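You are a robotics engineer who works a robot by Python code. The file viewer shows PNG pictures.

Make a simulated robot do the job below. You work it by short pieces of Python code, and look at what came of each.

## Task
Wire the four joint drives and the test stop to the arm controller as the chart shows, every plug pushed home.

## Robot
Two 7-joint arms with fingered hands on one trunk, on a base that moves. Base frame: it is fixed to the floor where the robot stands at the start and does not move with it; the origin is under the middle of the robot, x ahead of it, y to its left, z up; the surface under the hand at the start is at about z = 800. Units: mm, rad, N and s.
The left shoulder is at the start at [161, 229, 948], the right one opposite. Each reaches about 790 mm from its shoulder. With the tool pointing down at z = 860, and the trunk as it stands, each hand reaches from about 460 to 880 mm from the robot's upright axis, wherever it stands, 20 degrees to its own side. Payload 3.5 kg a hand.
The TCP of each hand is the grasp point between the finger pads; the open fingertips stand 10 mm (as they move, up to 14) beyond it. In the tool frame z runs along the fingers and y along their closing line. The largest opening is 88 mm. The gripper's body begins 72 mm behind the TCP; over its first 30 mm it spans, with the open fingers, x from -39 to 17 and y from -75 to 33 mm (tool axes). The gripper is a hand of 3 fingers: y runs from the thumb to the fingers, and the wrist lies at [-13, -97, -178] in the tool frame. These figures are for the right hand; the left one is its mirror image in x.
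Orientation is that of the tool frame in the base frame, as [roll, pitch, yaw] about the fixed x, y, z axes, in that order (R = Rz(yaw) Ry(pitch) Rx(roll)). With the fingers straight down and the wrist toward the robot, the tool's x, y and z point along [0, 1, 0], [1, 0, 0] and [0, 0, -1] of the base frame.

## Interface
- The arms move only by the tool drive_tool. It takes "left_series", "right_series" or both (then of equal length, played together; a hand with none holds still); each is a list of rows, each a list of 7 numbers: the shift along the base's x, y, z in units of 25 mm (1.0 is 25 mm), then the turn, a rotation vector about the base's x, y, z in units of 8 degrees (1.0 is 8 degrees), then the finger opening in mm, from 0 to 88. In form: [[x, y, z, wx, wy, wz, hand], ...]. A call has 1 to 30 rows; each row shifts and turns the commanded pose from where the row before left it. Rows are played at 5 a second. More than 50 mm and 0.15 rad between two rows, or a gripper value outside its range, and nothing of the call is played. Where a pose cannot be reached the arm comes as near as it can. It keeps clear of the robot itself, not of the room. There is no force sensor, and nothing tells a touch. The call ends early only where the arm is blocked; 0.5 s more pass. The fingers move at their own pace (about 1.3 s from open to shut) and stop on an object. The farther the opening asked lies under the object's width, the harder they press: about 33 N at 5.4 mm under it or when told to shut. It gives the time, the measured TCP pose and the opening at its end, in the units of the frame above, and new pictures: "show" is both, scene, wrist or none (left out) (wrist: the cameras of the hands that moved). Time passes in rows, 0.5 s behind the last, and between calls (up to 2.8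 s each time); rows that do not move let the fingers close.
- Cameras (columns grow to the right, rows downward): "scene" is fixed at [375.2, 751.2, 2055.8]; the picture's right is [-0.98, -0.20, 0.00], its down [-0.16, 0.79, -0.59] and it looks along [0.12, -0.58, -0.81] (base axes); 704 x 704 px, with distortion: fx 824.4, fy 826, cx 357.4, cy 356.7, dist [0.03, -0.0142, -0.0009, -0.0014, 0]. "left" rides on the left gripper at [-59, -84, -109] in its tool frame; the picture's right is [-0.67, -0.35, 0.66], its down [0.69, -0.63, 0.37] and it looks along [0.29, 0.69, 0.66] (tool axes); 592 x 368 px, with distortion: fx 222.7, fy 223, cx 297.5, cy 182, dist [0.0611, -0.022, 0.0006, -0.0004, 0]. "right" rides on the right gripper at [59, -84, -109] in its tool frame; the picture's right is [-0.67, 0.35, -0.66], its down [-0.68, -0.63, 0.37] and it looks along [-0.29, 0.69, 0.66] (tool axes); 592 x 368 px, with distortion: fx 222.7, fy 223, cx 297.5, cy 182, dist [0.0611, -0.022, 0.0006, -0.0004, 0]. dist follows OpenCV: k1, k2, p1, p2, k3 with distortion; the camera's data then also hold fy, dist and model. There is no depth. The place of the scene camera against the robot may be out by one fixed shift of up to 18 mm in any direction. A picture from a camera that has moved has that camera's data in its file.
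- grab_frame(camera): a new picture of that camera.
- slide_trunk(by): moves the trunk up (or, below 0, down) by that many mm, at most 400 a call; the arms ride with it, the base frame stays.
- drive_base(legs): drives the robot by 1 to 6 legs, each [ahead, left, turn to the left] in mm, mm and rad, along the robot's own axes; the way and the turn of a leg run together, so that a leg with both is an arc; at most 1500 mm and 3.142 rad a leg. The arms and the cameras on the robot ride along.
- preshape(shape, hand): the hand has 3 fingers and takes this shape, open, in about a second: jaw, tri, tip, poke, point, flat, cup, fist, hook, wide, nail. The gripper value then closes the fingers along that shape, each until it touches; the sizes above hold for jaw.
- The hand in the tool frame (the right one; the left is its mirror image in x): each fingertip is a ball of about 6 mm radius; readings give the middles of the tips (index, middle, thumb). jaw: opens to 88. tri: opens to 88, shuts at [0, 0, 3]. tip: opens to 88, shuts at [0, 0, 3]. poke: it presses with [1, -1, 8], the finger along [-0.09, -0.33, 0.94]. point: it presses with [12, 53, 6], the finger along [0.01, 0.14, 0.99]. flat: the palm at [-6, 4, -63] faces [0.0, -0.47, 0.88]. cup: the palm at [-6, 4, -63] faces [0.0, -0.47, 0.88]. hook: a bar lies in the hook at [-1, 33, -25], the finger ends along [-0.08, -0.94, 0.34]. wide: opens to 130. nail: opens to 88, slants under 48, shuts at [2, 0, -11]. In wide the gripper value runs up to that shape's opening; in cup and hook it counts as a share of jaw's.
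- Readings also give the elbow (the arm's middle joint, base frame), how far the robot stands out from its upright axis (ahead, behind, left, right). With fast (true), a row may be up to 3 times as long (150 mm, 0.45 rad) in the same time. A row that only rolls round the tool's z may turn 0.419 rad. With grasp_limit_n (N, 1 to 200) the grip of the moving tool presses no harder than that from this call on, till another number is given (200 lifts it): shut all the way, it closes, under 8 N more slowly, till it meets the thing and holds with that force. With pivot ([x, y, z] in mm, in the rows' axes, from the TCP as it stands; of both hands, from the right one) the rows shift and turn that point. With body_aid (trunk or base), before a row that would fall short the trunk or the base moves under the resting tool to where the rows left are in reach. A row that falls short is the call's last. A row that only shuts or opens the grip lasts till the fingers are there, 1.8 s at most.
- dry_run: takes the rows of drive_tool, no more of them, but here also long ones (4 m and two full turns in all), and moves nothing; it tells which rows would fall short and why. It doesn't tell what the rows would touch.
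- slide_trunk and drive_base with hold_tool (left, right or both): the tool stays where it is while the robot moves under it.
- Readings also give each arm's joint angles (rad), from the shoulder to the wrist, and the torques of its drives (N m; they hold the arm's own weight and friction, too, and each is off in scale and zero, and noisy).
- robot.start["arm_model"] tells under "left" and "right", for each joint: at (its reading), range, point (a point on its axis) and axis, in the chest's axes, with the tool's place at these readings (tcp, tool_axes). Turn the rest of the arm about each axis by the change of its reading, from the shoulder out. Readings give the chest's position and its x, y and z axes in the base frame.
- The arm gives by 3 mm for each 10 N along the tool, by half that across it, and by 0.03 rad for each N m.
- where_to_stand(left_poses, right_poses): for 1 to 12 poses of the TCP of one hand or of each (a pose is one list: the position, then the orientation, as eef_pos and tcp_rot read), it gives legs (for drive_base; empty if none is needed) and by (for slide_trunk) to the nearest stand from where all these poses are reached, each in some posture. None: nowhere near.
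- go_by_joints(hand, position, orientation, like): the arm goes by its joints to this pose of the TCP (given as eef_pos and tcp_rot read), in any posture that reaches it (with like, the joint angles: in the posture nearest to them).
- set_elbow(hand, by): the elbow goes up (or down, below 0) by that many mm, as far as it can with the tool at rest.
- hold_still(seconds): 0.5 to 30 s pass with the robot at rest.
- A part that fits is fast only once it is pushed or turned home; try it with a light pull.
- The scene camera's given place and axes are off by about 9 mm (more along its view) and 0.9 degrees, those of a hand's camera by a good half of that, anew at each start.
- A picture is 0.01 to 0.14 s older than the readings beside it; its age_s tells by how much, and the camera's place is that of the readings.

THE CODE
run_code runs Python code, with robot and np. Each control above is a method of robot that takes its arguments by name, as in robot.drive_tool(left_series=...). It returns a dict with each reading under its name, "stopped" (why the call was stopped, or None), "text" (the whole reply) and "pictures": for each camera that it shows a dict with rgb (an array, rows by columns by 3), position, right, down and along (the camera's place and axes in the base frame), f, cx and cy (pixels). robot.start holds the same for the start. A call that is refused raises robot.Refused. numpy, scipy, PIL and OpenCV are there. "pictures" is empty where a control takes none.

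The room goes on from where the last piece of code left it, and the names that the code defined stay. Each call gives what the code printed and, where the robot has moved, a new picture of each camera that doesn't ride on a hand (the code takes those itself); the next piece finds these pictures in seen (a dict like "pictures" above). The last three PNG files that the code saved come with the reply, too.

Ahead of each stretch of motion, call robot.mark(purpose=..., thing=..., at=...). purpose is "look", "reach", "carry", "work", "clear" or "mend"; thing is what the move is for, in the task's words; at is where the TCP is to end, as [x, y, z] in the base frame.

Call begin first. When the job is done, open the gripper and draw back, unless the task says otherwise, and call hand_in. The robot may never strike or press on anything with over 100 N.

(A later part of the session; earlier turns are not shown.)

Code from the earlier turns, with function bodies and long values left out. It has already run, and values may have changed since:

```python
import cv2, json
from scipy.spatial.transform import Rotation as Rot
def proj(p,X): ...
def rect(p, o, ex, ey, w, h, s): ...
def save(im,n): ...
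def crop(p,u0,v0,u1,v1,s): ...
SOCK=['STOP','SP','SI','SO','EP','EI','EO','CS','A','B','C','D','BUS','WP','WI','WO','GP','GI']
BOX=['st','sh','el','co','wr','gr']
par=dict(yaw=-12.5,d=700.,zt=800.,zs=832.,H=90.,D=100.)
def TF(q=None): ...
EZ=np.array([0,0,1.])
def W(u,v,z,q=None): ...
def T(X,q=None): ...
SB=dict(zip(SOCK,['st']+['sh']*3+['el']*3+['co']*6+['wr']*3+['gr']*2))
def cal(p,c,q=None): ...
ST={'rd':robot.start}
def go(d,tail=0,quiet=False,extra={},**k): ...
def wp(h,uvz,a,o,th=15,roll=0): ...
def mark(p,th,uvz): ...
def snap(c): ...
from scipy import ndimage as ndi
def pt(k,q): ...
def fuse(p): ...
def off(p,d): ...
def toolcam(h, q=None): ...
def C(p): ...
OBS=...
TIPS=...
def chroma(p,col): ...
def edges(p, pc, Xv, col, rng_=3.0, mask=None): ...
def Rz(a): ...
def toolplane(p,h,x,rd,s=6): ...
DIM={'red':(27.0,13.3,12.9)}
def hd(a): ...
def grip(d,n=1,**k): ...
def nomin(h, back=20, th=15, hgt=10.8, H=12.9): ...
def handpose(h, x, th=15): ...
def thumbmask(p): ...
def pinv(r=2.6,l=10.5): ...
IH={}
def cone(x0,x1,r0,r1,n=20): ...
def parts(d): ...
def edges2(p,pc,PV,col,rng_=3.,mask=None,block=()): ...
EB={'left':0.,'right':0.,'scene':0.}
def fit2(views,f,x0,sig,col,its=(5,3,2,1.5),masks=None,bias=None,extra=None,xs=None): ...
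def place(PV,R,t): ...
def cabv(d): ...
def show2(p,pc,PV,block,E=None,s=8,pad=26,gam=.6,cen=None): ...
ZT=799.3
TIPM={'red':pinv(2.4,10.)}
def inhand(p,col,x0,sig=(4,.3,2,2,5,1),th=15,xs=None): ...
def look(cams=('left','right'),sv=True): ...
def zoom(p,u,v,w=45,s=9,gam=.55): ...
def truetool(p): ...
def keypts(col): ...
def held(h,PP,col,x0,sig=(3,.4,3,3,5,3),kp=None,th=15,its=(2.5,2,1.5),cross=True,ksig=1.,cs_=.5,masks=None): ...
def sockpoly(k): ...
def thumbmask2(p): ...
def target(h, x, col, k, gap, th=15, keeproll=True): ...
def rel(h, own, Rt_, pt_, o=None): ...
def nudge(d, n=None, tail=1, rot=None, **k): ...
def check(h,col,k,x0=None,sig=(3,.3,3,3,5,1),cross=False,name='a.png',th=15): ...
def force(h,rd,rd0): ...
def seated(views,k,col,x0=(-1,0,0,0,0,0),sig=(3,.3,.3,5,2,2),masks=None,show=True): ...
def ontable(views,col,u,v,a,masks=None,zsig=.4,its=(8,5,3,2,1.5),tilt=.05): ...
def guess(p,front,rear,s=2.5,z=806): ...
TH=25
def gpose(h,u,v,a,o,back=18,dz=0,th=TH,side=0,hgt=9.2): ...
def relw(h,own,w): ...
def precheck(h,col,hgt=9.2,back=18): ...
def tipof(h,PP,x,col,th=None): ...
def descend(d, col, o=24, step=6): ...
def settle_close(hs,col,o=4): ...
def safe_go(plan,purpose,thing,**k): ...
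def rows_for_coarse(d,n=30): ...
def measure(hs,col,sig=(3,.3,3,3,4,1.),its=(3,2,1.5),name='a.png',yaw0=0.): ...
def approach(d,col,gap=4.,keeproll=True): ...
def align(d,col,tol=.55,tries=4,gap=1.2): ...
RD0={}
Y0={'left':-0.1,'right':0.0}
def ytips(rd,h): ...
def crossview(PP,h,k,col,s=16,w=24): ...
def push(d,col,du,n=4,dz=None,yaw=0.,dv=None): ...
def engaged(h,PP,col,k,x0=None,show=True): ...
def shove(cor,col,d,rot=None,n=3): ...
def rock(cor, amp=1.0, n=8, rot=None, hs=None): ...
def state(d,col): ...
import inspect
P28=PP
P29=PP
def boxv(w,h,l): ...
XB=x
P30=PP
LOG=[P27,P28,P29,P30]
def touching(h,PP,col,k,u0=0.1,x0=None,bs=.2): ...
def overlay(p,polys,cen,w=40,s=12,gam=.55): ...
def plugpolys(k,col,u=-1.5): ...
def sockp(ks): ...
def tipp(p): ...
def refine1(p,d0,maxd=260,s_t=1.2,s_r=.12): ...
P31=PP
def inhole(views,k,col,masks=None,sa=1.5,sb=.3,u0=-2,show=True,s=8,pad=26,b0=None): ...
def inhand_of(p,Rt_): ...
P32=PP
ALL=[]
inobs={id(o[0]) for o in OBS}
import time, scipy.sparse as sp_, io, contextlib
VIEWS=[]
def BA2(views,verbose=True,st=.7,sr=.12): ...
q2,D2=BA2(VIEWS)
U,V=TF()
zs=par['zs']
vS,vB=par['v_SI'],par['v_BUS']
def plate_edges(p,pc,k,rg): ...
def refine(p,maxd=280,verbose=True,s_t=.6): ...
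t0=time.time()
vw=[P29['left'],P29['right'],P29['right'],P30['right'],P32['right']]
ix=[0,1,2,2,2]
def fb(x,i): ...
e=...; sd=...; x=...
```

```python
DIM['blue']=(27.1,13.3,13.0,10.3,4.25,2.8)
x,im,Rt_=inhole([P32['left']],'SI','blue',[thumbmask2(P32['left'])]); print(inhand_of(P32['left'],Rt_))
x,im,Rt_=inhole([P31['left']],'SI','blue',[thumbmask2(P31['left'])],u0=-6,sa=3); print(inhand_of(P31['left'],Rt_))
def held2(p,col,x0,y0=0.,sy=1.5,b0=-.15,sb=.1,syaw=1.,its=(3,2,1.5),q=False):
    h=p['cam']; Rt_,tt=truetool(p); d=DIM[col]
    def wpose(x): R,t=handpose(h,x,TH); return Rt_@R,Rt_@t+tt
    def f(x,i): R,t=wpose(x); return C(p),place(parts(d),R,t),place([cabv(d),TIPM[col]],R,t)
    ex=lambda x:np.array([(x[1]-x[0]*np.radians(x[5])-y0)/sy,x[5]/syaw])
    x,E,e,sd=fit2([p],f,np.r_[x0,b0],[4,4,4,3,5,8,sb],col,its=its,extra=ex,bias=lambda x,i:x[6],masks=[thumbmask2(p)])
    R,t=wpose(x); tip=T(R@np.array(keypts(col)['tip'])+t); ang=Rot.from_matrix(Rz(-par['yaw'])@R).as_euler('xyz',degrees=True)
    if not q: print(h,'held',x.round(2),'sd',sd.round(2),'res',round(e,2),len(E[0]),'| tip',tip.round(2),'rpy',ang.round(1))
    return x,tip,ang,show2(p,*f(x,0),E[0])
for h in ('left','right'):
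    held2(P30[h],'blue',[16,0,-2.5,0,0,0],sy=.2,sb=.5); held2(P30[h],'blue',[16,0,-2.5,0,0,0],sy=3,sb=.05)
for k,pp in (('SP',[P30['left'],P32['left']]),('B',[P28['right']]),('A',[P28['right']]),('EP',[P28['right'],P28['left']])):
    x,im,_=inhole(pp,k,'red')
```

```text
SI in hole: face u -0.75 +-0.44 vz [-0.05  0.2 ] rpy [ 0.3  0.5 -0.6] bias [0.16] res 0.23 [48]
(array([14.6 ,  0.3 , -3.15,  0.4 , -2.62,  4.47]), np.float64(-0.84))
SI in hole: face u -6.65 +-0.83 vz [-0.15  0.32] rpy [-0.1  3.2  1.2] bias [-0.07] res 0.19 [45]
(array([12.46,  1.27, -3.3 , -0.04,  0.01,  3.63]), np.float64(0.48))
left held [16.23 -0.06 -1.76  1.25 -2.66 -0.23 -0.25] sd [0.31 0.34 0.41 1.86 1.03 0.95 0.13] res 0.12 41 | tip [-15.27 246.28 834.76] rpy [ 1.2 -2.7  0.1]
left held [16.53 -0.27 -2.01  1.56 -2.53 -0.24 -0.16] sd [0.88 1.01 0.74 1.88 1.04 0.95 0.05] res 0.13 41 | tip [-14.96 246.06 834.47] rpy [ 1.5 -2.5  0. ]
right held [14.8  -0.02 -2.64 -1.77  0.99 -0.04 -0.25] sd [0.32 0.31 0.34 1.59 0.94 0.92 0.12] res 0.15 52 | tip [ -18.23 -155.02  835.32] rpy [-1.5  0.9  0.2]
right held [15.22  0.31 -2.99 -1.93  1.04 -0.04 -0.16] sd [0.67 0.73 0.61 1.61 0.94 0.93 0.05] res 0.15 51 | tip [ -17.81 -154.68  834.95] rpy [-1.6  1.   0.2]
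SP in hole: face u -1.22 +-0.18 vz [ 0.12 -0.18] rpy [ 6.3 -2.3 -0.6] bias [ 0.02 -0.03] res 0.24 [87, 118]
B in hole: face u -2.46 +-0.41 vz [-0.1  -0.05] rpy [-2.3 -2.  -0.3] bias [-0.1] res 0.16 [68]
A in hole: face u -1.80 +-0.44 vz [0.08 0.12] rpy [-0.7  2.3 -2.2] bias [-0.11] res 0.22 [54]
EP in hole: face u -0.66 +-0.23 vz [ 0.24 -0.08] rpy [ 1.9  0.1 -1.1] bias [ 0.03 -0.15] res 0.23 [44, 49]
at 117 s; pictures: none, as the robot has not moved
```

```python
Y0.update(left=-.4,right=.5); EB.update(left=-.12,right=-.12); ZT=799.8
def st2(d,col,name='a.png',sa=2.5):
    PP=look(tuple(d),sv=False); out={}; ims=[]
    for h,k in d.items():
        refine(PP[h],verbose=False); F=force(h,ST['rd'],RD0[h]); R0,t0=truetool(PP[h]); u0=T(t0)[0]+IH[h][0]
        x,im,Rt_=inhole([PP[h]],k,col,[thumbmask2(PP[h])],u0=u0,sa=sa,sb=.15,b0=-.1); ih,y=inhand_of(PP[h],Rt_); IH[h]=ih; ft=ST['rd'][h+'_fingertips']
        print('    ',h,'F',F,'tcp',T(t0).round(1),'in hand',ih.round(1),'y',y,'tips',ft[0],ft[2]); out[h]=(x,F,ih); ims.append(im)
    save(np.hstack(ims),name); LOG.append(PP); return out
nudge({'left':(2.5,-.3,0)},n=2); s=st2({'left':'SI'},'blue')
nudge({'left':(-12.5,-.5,0)},n=4,rot={'left':(0,0,4)}); s=st2({'left':'SI'},'blue',name='b.png')
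```

```text
left asked [ 2.5 -0.3  0. ] read [ 1.65 -0.43  1.4 ] open 9.5 tips [-1.6, 9.4, 3.4] [-6.1, -9.4, 2.3] tq [17.18, 6.55, 5.94, -1.66, -0.51, 2.21, -0.42]
SI in hole: face u -1.61 +-0.58 vz [-0.13  0.33] rpy [-1.4  1.6 -1.3] bias [-0.] res 0.19 [47]
     left F [16.  -0.7 -2.6] tcp [-12.8 246.8 839.9] in hand [11.4  0.3 -3.9 -1.4 -1.4  4. ] y -0.53 tips [-1.6, 9.4, 3.4] [-6.1, -9.4, 2.3]
left asked [-12.5  -0.5   0. ] read [-5.08 -1.12 -1.8 ] open 8.8 tips [-0.9, 9.9, 2.8] [-2.0, -9.3, 2.0] tq [10.57, 6.08, 2.9, 2.82, 0.85, -1.04, 0.38]
SI in hole: face u -4.09 +-0.68 vz [-0.08  0.2 ] rpy [-0.   1.5 -0.5] bias [-0.05] res 0.14 [42]
     left F [-10.   -1.   -1.4] tcp [-18.1 246.2 838.8] in hand [14.2  0.2 -2.6  0.1 -1.5  0.7] y 0.04 tips [-0.9, 9.9, 2.8] [-2.0, -9.3, 2.0]
at 119 s; pictures: scene, a.png, b.png
```

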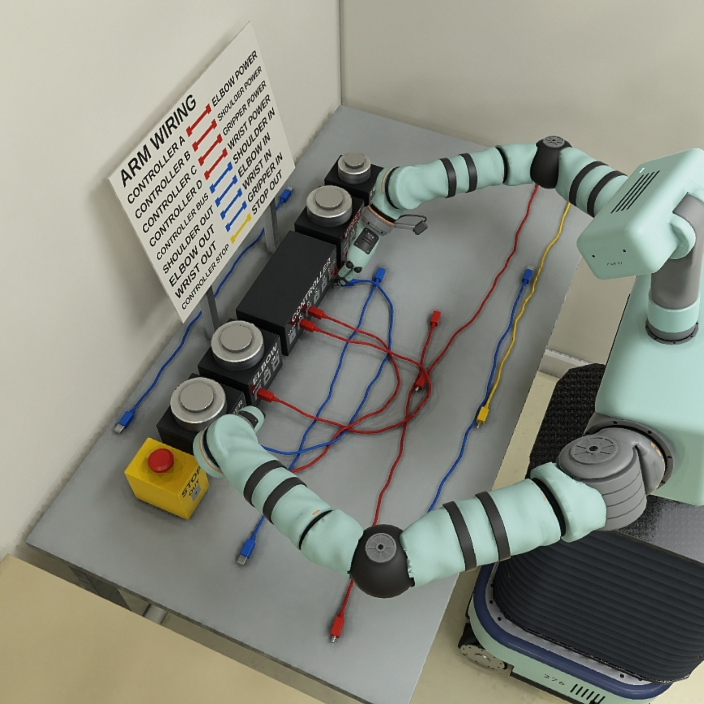

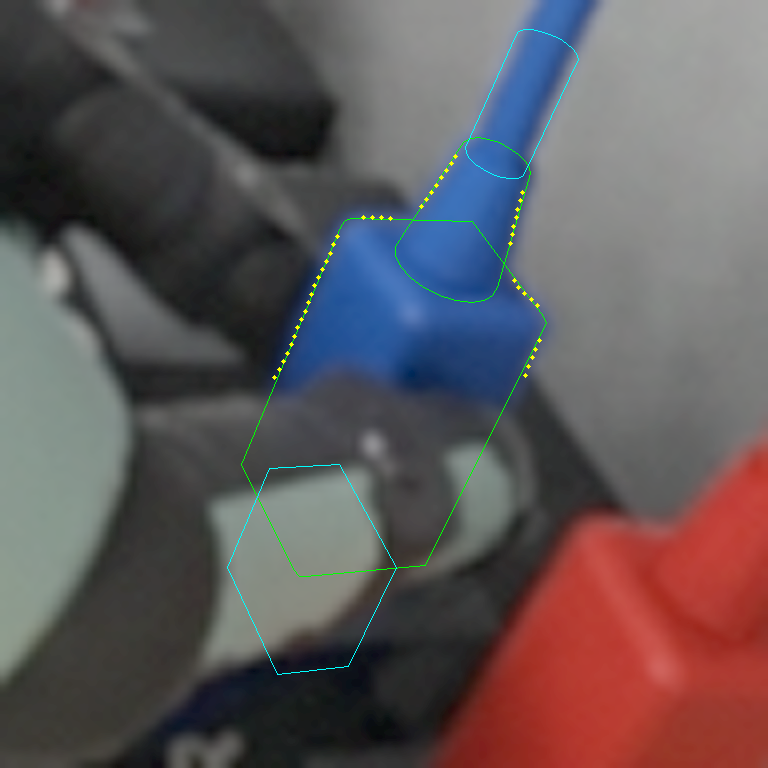

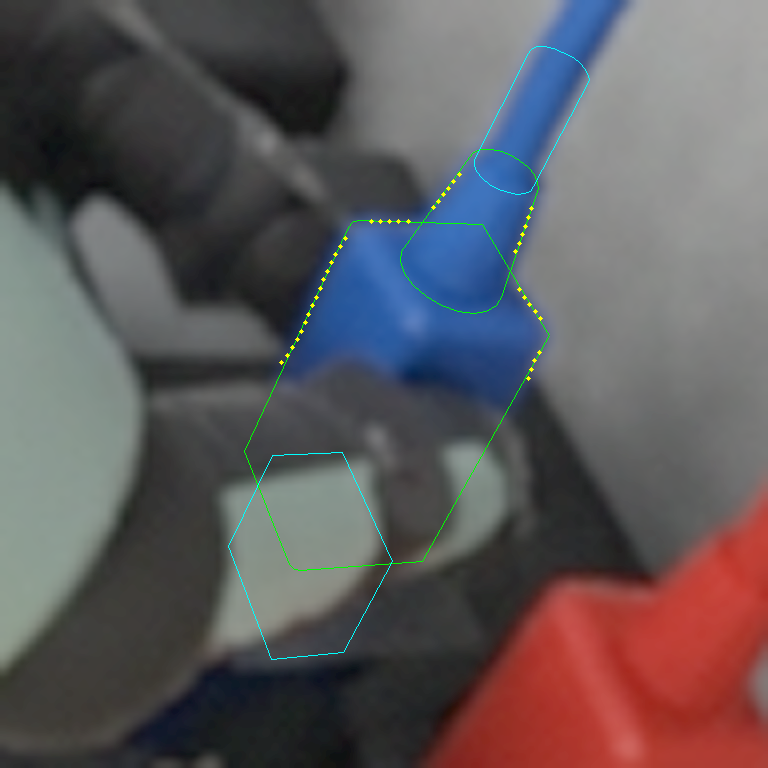

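```python
def sideprof(p,k,col,dv=0.,zr=(-5,5)):
    # colour profile along the plug's axis on its near side face
    pc=C(p); s=np.sign(T(pc['position'])[1]-par['v_'+k]); us=np.arange(-45,8,.25); zz=np.linspace(*zr,9)
    X=U*par['d']+us[:,None,None]*U+(par['v_'+k]+s*DIM[col][1]/2+dv)*V+(par['zs']+zz)[None,:,None]*EZ
    uv=proj(pc,X); ch=chroma(p,col)[0]; return us,ndi.map_coordinates(ch,[uv[...,1],uv[...,0]],order=3).mean(1)
pr_=fuse(snap('right')); pr_['d']=P32['right']['d']; 
pr_['position'],pr_['right'],pr_['down'],pr_['along']=[P32['right'][k] for k in ('position','right','down','along')]
def reg(a,b,box):
    u0,v0,u1,v1=box; A=a['rgb'][v0:v1,u0:u1].astype(np.float32).mean(2); B=b['rgb'][v0:v1,u0:u1].astype(np.float32).mean(2)
    M=np.eye(2,3,dtype=np.float32); cv2.findTransformECC(A,B,M,cv2.MOTION_TRANSLATION,(3,100,1e-6),None,3); return M[:,2]
c=proj(C(pr_),W(-15,vS,836)); print(c)
print('static shift',reg(P32['right'],pr_,(335,80,400,135)))
import matplotlib; matplotlib.use('Agg'); import matplotlib.pyplot as plt
save(np.hstack([zoom(p,c[0],c[1],18,20) for p in (P32['right'],pr_)]),'a.png')
plt.figure(figsize=(9,4))
for p,l in ((P32['right'],'push15'),(pr_,'pulled')):
    plt.plot(*sideprof(p,'SI','blue'),label=l)
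plt.legend(); plt.grid(); plt.savefig('b.png'); plt.close()
```

```text
[362.84  69.74]
static shift [ 0.86 -1.6 ]
Traceback (most recent call last):
  File "code102", line 13, in <module>
    import matplotlib; matplotlib.use('Agg'); import matplotlib.pyplot as plt
    ^^^^^^^^^^^^^^^^^
ModuleNotFoundError: No module named 'matplotlib'
at 119 s; pictures: none, as the robot has not moved
```

```python
pr_=fuse(snap('right')); refine(pr_)
def plot(curves,w=900,h=400,name='b.png'):
    im=np.full((h,w,3),255,np.uint8); xs=np.concatenate([c[0] for c in curves]); ys=np.concatenate([c[1] for c in curves])
    fx=lambda x:(x-xs.min())/(np.ptp(xs))*(w-40)+30; fy=lambda y:h-25-(y-ys.min())/np.ptp(ys)*(h-40)
    for g in np.arange(np.ceil(xs.min()/5)*5,xs.max(),5): cv2.line(im,(int(fx(g)),0),(int(fx(g)),h),(210,210,210)); cv2.putText(im,str(int(g)),(int(fx(g)),h-5),0,.4,(0,0,0))
    for c,cl in zip(curves,[(255,0,0),(0,150,0),(0,0,255),(0,0,0),(255,0,255),(0,200,200)]): cv2.polylines(im,[np.c_[fx(c[0]),fy(c[1])].astype(np.int32)],False,cl,1,cv2.LINE_AA)
    save(im,name)
def al(p,k,w=30,s=14,z0=815,z1=855,u0=-50,u1=15,side=-1,col='blue'):
    # picture laid onto the plug's near side plane: u to the right, z up
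    im=rect(C(p),W(u0,par['v_'+k]+side*DIM[col][1]/2,z1),U,-EZ,u1-u0,z1-z0,s); im=(255*(im/255.)**.6).astype(np.uint8).copy()
    for u in (0,-27.1): cv2.line(im,(int((u-u0)*s),0),(int((u-u0)*s),im.shape[0]),(0,255,0),1)
    return im
save(np.vstack([al(P32['right'],'SI',s=12),al(pr_,'SI',s=12)]),'a.png')
plot([sideprof(p,'SI','blue') for p in (P32['right'],pr_)]+[sideprof(p,'EP','red') for p in (P32['right'],pr_)])
```

```text
right refined [ 0.13 -0.76 -0.97] [ 0.07  0.05 -0.08] n 93 / 108 ['A', 'B', 'BUS', 'D', 'WP'] res 0.17 [68, 67, 67, 67, 68]
at 119 s; pictures: a.png, b.png
```

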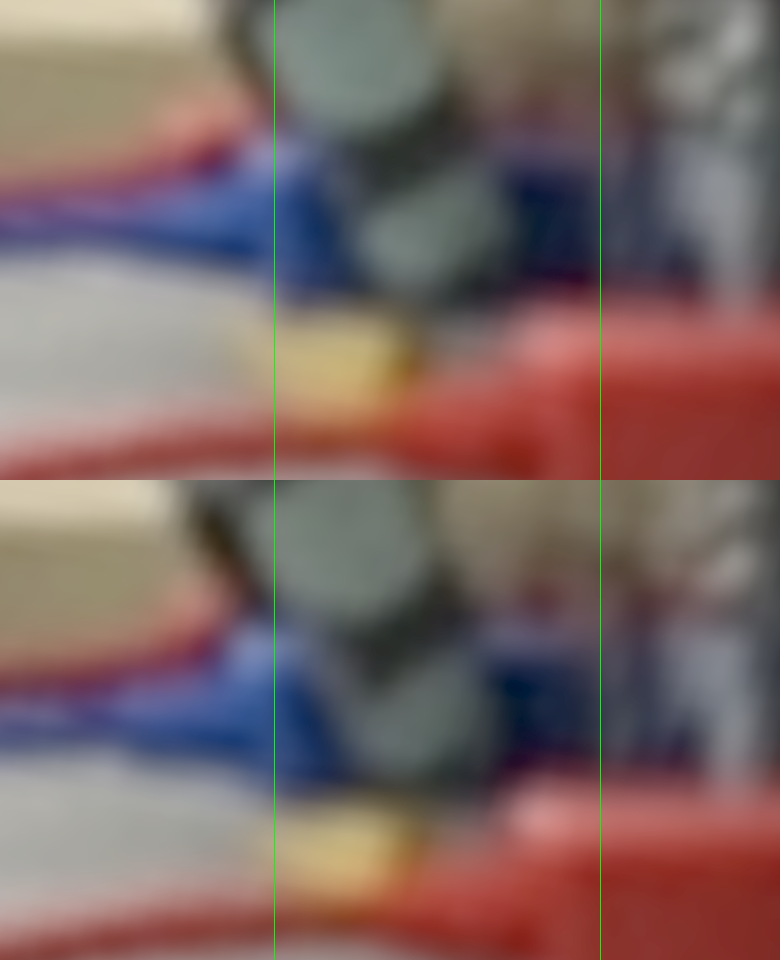

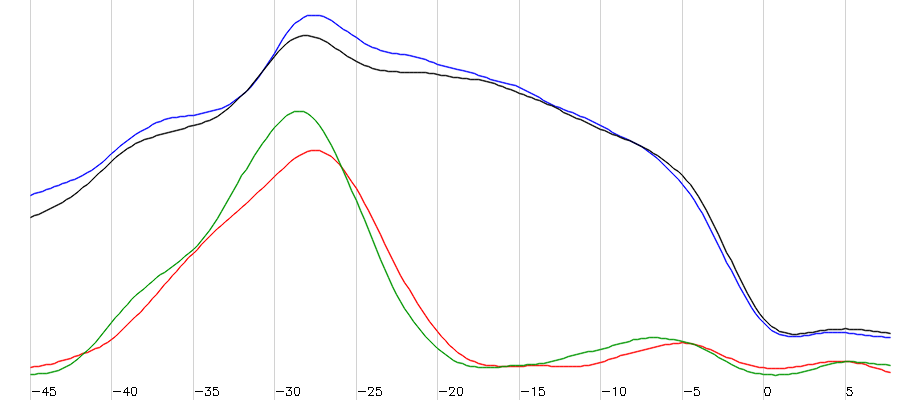

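```python
SEQ=[P32['right'],pr_]
def step_(d,rot=None,n=2):
    nudge({'left':d},n=n,rot=rot); s=st2({'left':'SI'},'blue'); p=fuse(snap('right')); refine(p,verbose=False); SEQ.append(p); return s
mark('work','push blue plug home in SHOULDER IN',(-13,vS,zs+3))
step_((4.5,0,0))
step_((9,.6,-.8),rot={'left':(0,0,-3)},n=4)
save(np.vstack([al(p,'SI',s=12,z0=822,z1=848) for p in SEQ]),'b.png')
```

```text
left asked [4.5 0.  0. ] read [ 1.87 -0.06 -0.5 ] open 8.9 tips [-0.9, 9.9, 2.8] [-3.7, -8.7, 2.0] tq [13.17, 6.45, 3.98, 0.31, -0.03, -0.05, 0.04]
SI in hole: face u -3.97 +-0.66 vz [-0.14  0.25] rpy [0.6 0.6 0.2] bias [-0.06] res 0.16 [42]
     left F [-0.4  0.9 -2.2] tcp [-16.9 246.3 838.7] in hand [13.1 -0.  -2.6  0.7 -2.5  1.6] y -0.39 tips [-0.9, 9.9, 2.8] [-3.7, -8.7, 2.0]
left asked [ 9.   0.6 -0.8] read [ 5.48 -0.53  1.5 ] open 9.2 tips [-0.9, 9.9, 2.8] [-9.2, -7.9, 1.1] tq [16.08, 7.54, 5.59, -2.54, -0.99, 1.89, -0.36]
SI in hole: face u -3.65 +-0.53 vz [-0.17  0.33] rpy [-2.4  2.9  2.9] bias [-0.1] res 0.14 [41]
     left F [15.2  1.9 -3.3] tcp [-11.3 245.7 839.9] in hand [ 7.8  0.7 -3.9 -2.6 -0.1  7.4] y -0.33 tips [-0.9, 9.9, 2.8] [-9.2, -7.9, 1.1]
at 121 s; pictures: scene, a.png, b.png
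```

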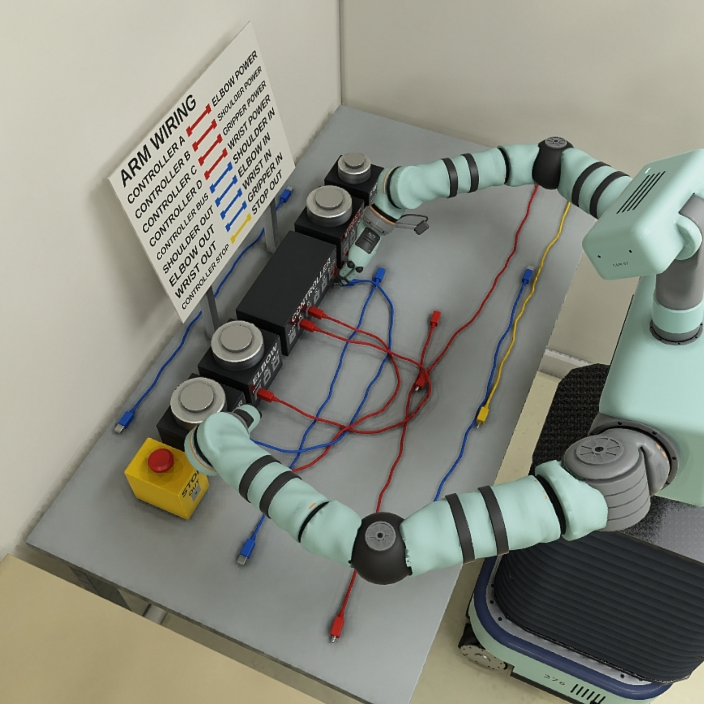

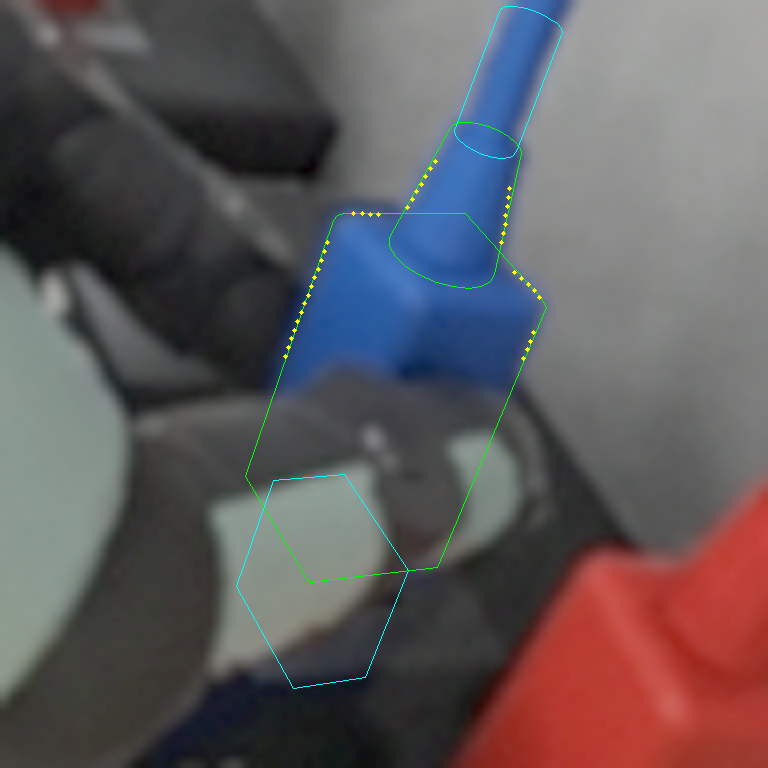

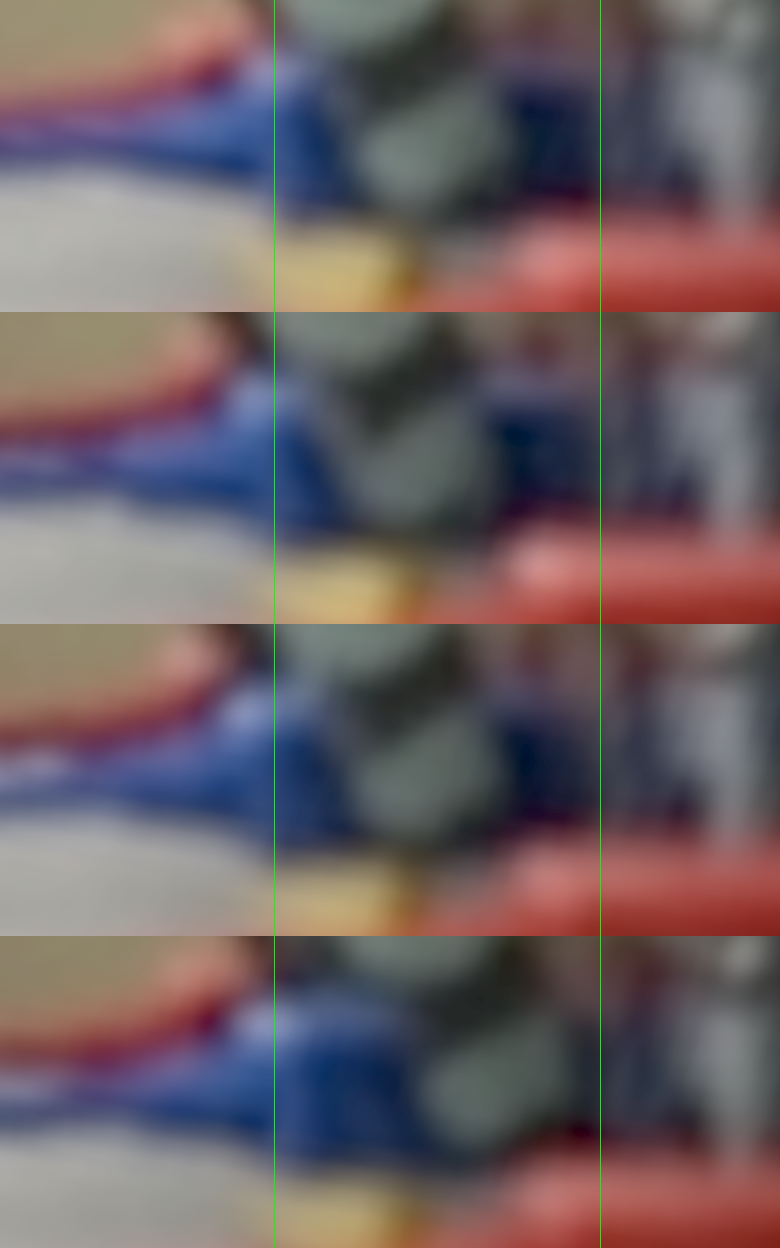

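```python
mark('mend','press blue plug home in SHOULDER IN by its shoulders',(-30,vS,zs+2.5))
nudge({'left':(-6.5,0,0)},n=2,rot={'left':(0,0,3)},tail=0)
grip({'left':19})
p=fuse(snap('left')); refine(p)
go({'left':[relw('left',p,wp('left',(-40,vS,zs+2.3),hd(0),19,TH))]},step=9)
p=fuse(snap('left')); refine(p); x,im,_=inhole([p],'SI','blue',[thumbmask2(p)],sb=.15,b0=-.1); PS1=p
save(zoom(p,305,225,55,7),'a.png'); print(T(truetool(p)[1]),ST['rd']['left_fingertips'])
```

```text
left asked [-6.5  0.   0. ] read [-2.89 -0.39 -1.1 ] open 8.7 tips [-0.7, 11.3, 2.6] [-7.2, -8.2, 0.9] tq [11.08, 6.85, 3.42, 0.16, -0.3, 0.26, 0.05]
left 15.8 [[-0.1, 15.0, 4.2], [6.5, -3.4, -42.6], [0.3, -14.4, 2.7]] [-12.3 245.6 837. ]
left refined [-0.39  0.29  0.17] [-0.08  0.04  0.01] n 84 / 91 ['EI', 'EP', 'SI', 'SO', 'SP'] res 0.15 [66, 65, 66, 65, 65]
left T [-38.9 244.6 838.2] open 20.5 elbow [-375.  440. 1038.] q [ 1.26  1.2  -1.03  1.39  2.3  -1.03 -1.2 ]
  err left [-0.1  0.2  0.8] [ 0.3  0.1 -0.1]
left refined [ 0.02  0.16 -0.47] [0.05 0.02 0.01] n 63 / 77 ['SI', 'SO', 'SP'] res 0.08 [57, 57, 57, 57, 57]
SI in hole: face u -3.44 +-0.70 vz [ 0.01 -0.  ] rpy [-0.8  0.5  0.9] bias [0.01] res 0.35 [16]
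[-39.93 246.43 836.88] [[0.0, 15.7, 3.2], [7.2, -3.9, -40.4], [-0.7, -16.1, 3.2]]
at 125 s; pictures: scene, a.png
```

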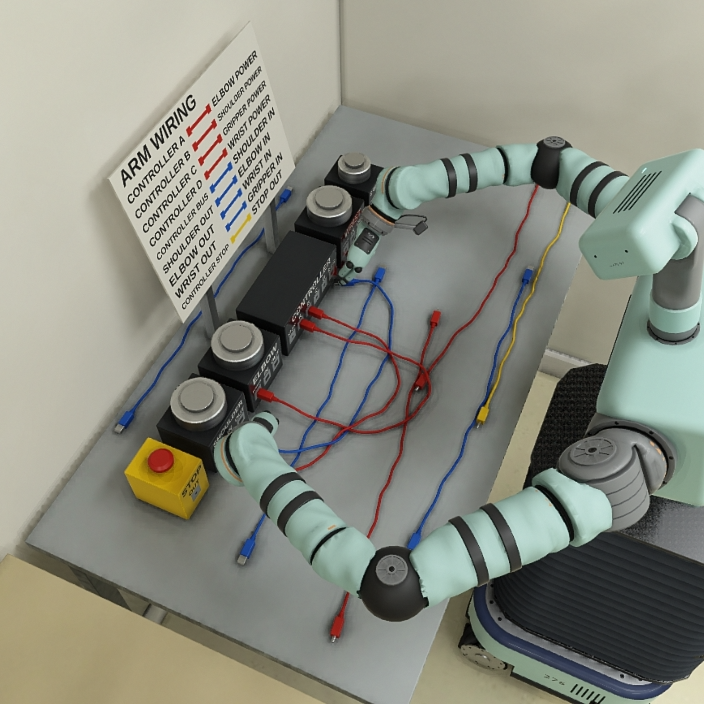

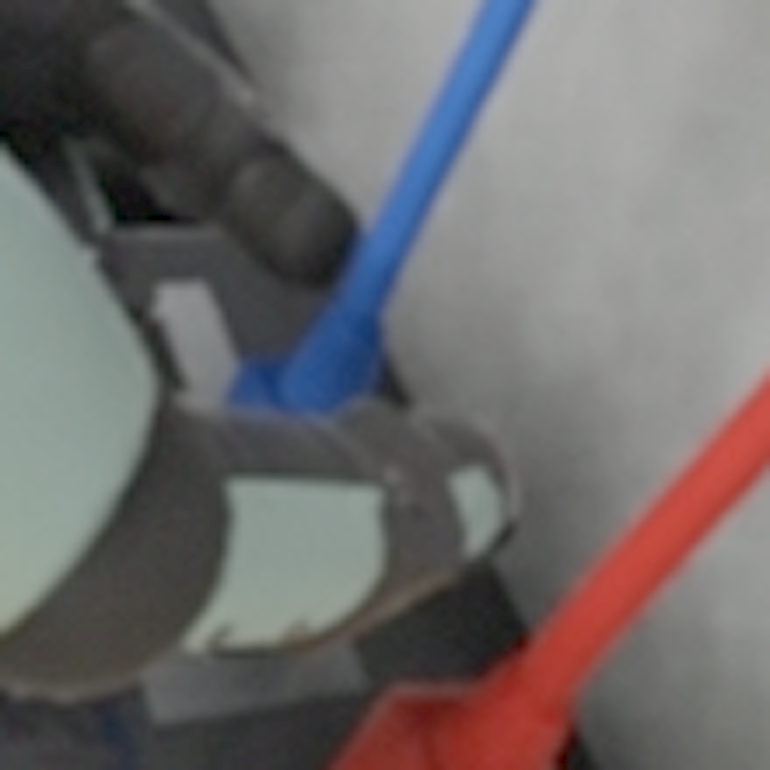

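```python
def side_():
    p=fuse(snap('right')); refine(p,verbose=False); SEQ.append(p)
def rep(h):
    p=fuse(snap(h)); refine(p,verbose=False); print('   F',force(h,ST['rd'],RD0[h]),'tcp',T(truetool(p)[1]).round(1),ST['rd'][h+'_fingertips'][0],ST['rd'][h+'_fingertips'][2],ST['rd'][h+'_gripper_width']); return p
SEQ=SEQ[:1]; side_()
grip({'left':3}); RD0['left']=ST['rd']; p1=rep('left')
nudge({'left':(11,0,0)},n=4); p2=rep('left'); side_()
save(np.hstack([zoom(p,305,225,50,7) for p in (p1,p2)]),'a.png')
save(np.vstack([al(p,'SI',s=12,z0=822,z1=848) for p in SEQ]),'b.png')
```

```text
left 4.1 [[-0.9, 6.5, 2.6], [6.5, -3.4, -44.7], [-0.3, -7.7, 2.4]] [-39.1 244.5 838.2]
   F [0. 0. 0.] tcp [-40.  246.3 836.9] [-0.9, 6.5, 2.6] [-0.3, -7.7, 2.4] 4.1
left asked [11  0  0] read [ 6.53  0.23 -0.9 ] open 4.5 tips [-0.9, 6.5, 2.6] [-3.0, -9.5, 2.8] tq [15.29, 8.54, 7.09, -1.43, -0.62, 1.61, -0.3]
   F [11.9  1.1  0.1] tcp [-32.7 245.6 836.9] [-0.9, 6.5, 2.6] [-3.0, -9.5, 2.8] 4.5
at 128 s; pictures: scene, a.png, b.png
```

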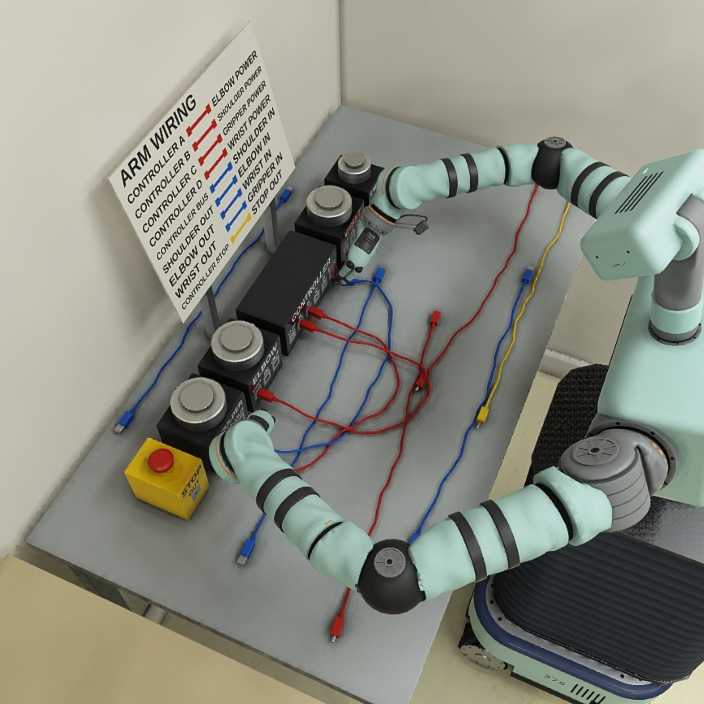

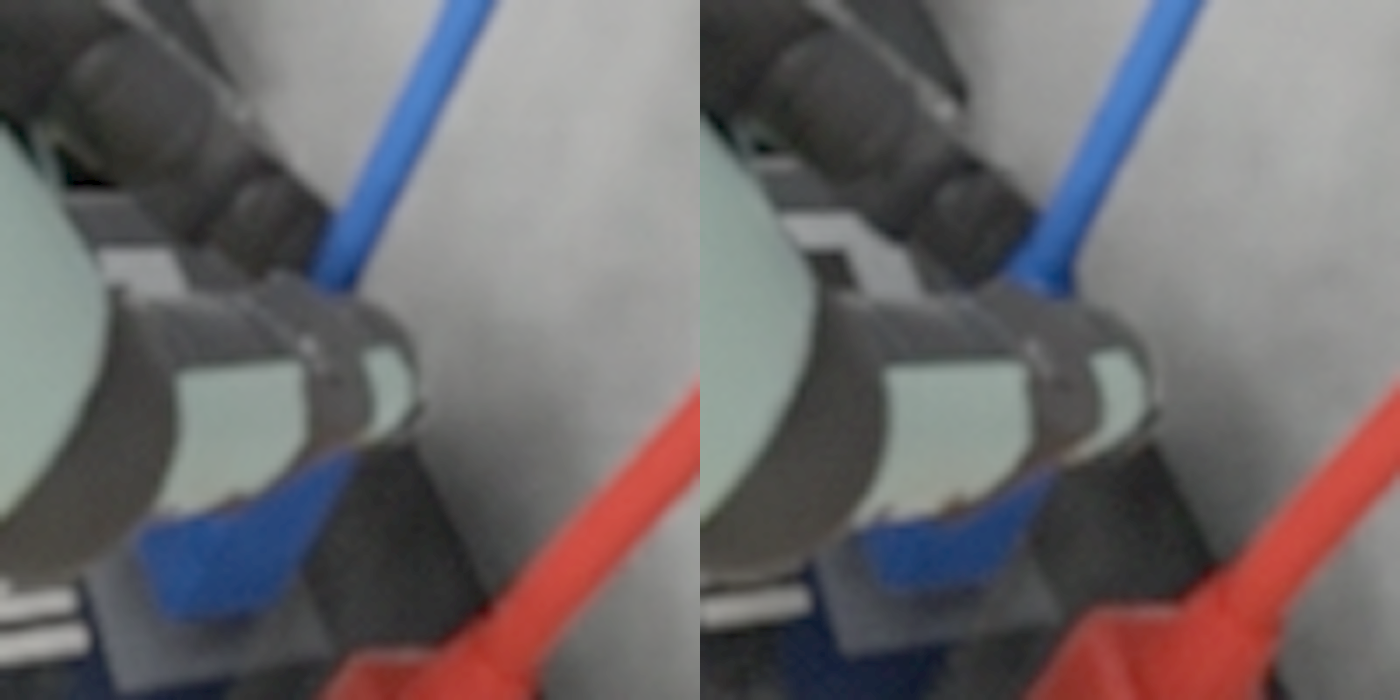

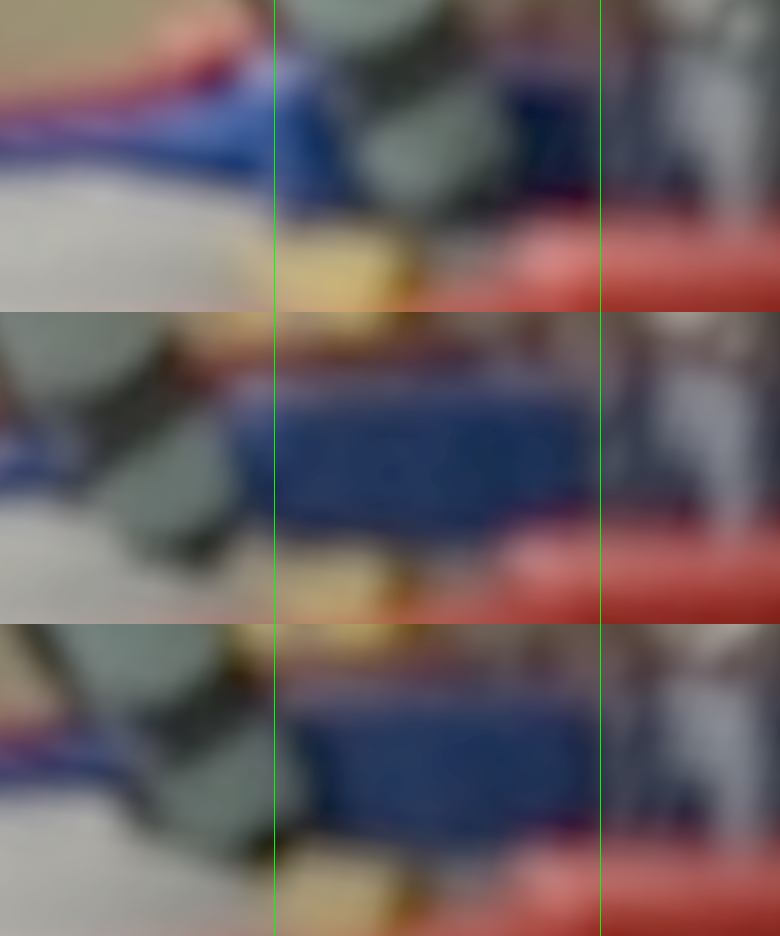

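```python
def frontfit(p,k,col,u0=-1.5,q=False):
    pc=C(p); h=p['cam']; c=proj(pc,W(-3,par['v_'+k],par['zs']))
    t=np.array(p['rd'][h+'_fingertips'][2]); uv=proj(toolcam(h),t)
    m=lambda x: x[1]>uv[1]+13 and np.linalg.norm(x-c)<22
    x,im,_=inhole([p],k,col,[m],u0=u0,sa=.7,sb=.08,b0=-.05); return x,im
x1,i1=frontfit(p1,'SI','blue'); x2,i2=frontfit(p2,'SI','blue')
nudge({'left':(5,0,0)},n=2); p3=rep('left'); side_(); x3,i3=frontfit(p3,'SI','blue')
save(np.hstack([i[200:,100:668] for i in (i1,i2,i3)]),'a.png')
plot([sideprof(p,'SI','blue') for p in SEQ])
```

```text
SI in hole: face u -1.74 +-0.80 vz [ 0.17 -0.24] rpy [-0.3 -0.2 -0.2] bias [-0.03] res 0.07 [17]
SI in hole: face u -0.61 +-0.77 vz [ 0.18 -0.23] rpy [-0.2 -0.3 -0.3] bias [-0.03] res 0.15 [11]
left asked [5 0 0] read [ 1.99 -0.14  1.2 ] open 2.5 tips [-1.7, 6.1, 3.6] [-3.0, -9.5, 2.8] tq [17.76, 8.27, 8.27, -3.74, -1.33, 2.76, -0.59]
   F [22.2  1.4 -1.1] tcp [-31.3 245.4 837.3] [-1.7, 6.1, 3.6] [-3.0, -9.5, 2.8] 2.5
SI in hole: face u -0.82 +-0.76 vz [ 0.22 -0.3 ] rpy [-0.2 -0.3 -0.4] bias [-0.03] res 0.13 [12]
at 129 s; pictures: scene, a.png, b.png
```

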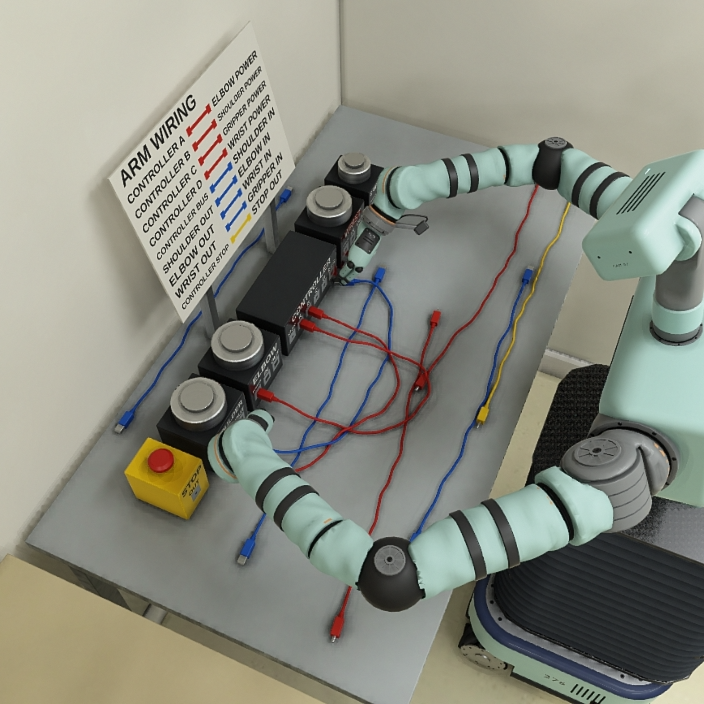

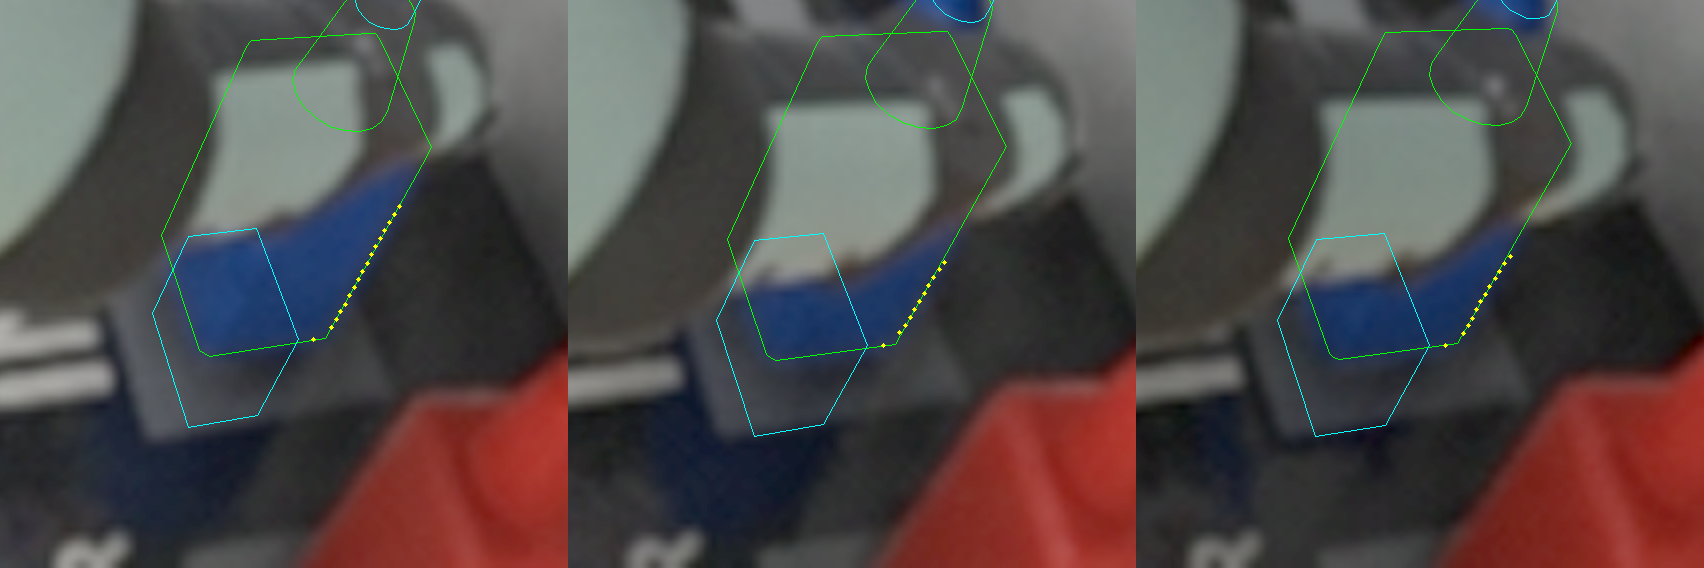

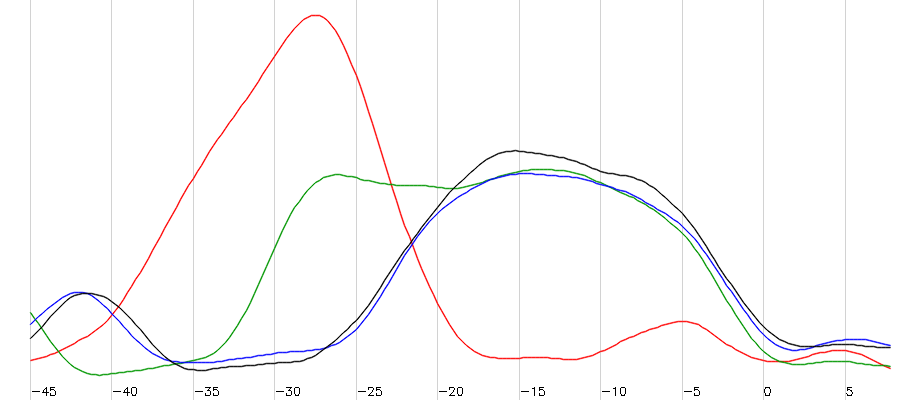

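```python
src=inspect.getsource(edges).replace("if a<35 or b>0.4*a+8: continue","if a<33 or b>(0.4*a+8 if col!='blue' else 0.45*a+14) or a-b<22: continue")
import linecache
def redef(src,name):
    fn='<redef_%s_%d>'%(name,len(linecache.cache)); linecache.cache[fn]=(len(src),None,src.splitlines(True),fn); exec(compile(src,fn,'exec'),globals())
redef(src,'edges')
for p in (p1,p2,p3): frontfit(p,'SI','blue')
p=SEQ[-1]; save(crop(p,0,0,592,368,2.5),'right.png')
g=guess(p,(655,620),(595,605),z=807); print(g)
x,im=ontable([p],'blue',*g,masks=[lambda x:x[0]<262],zsig=1.5,tilt=8); save(im,'a.png'); XF=x
sc=fuse(snap('scene')); save(overlay(sc,[(X,(0,255,0),True) for X in place(parts(DIM['blue'])+[TIPM['blue']],Rz(x[2]+par['yaw']),W(x[0],x[1],806.5))],(-30,-165,806),w=24,s=15,gam=.8),'b.png')
```

```text
SI in hole: face u -1.74 +-0.80 vz [ 0.17 -0.24] rpy [-0.3 -0.2 -0.2] bias [-0.03] res 0.07 [17]
SI in hole: face u -0.61 +-0.77 vz [ 0.18 -0.23] rpy [-0.2 -0.3 -0.3] bias [-0.03] res 0.15 [11]
SI in hole: face u -0.82 +-0.76 vz [ 0.22 -0.3 ] rpy [-0.2 -0.3 -0.4] bias [-0.03] res 0.13 [12]
(np.float64(-10.988764385817262), np.float64(-156.63985062821232), np.float64(28.185095560360235))
blue on table [ -17.78 -164.39   23.27   -0.02   -3.72   11.61] sd [0.81 0.52 0.74] res 0.34 [56]
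at 129 s; pictures: right.png, a.png, b.png
```

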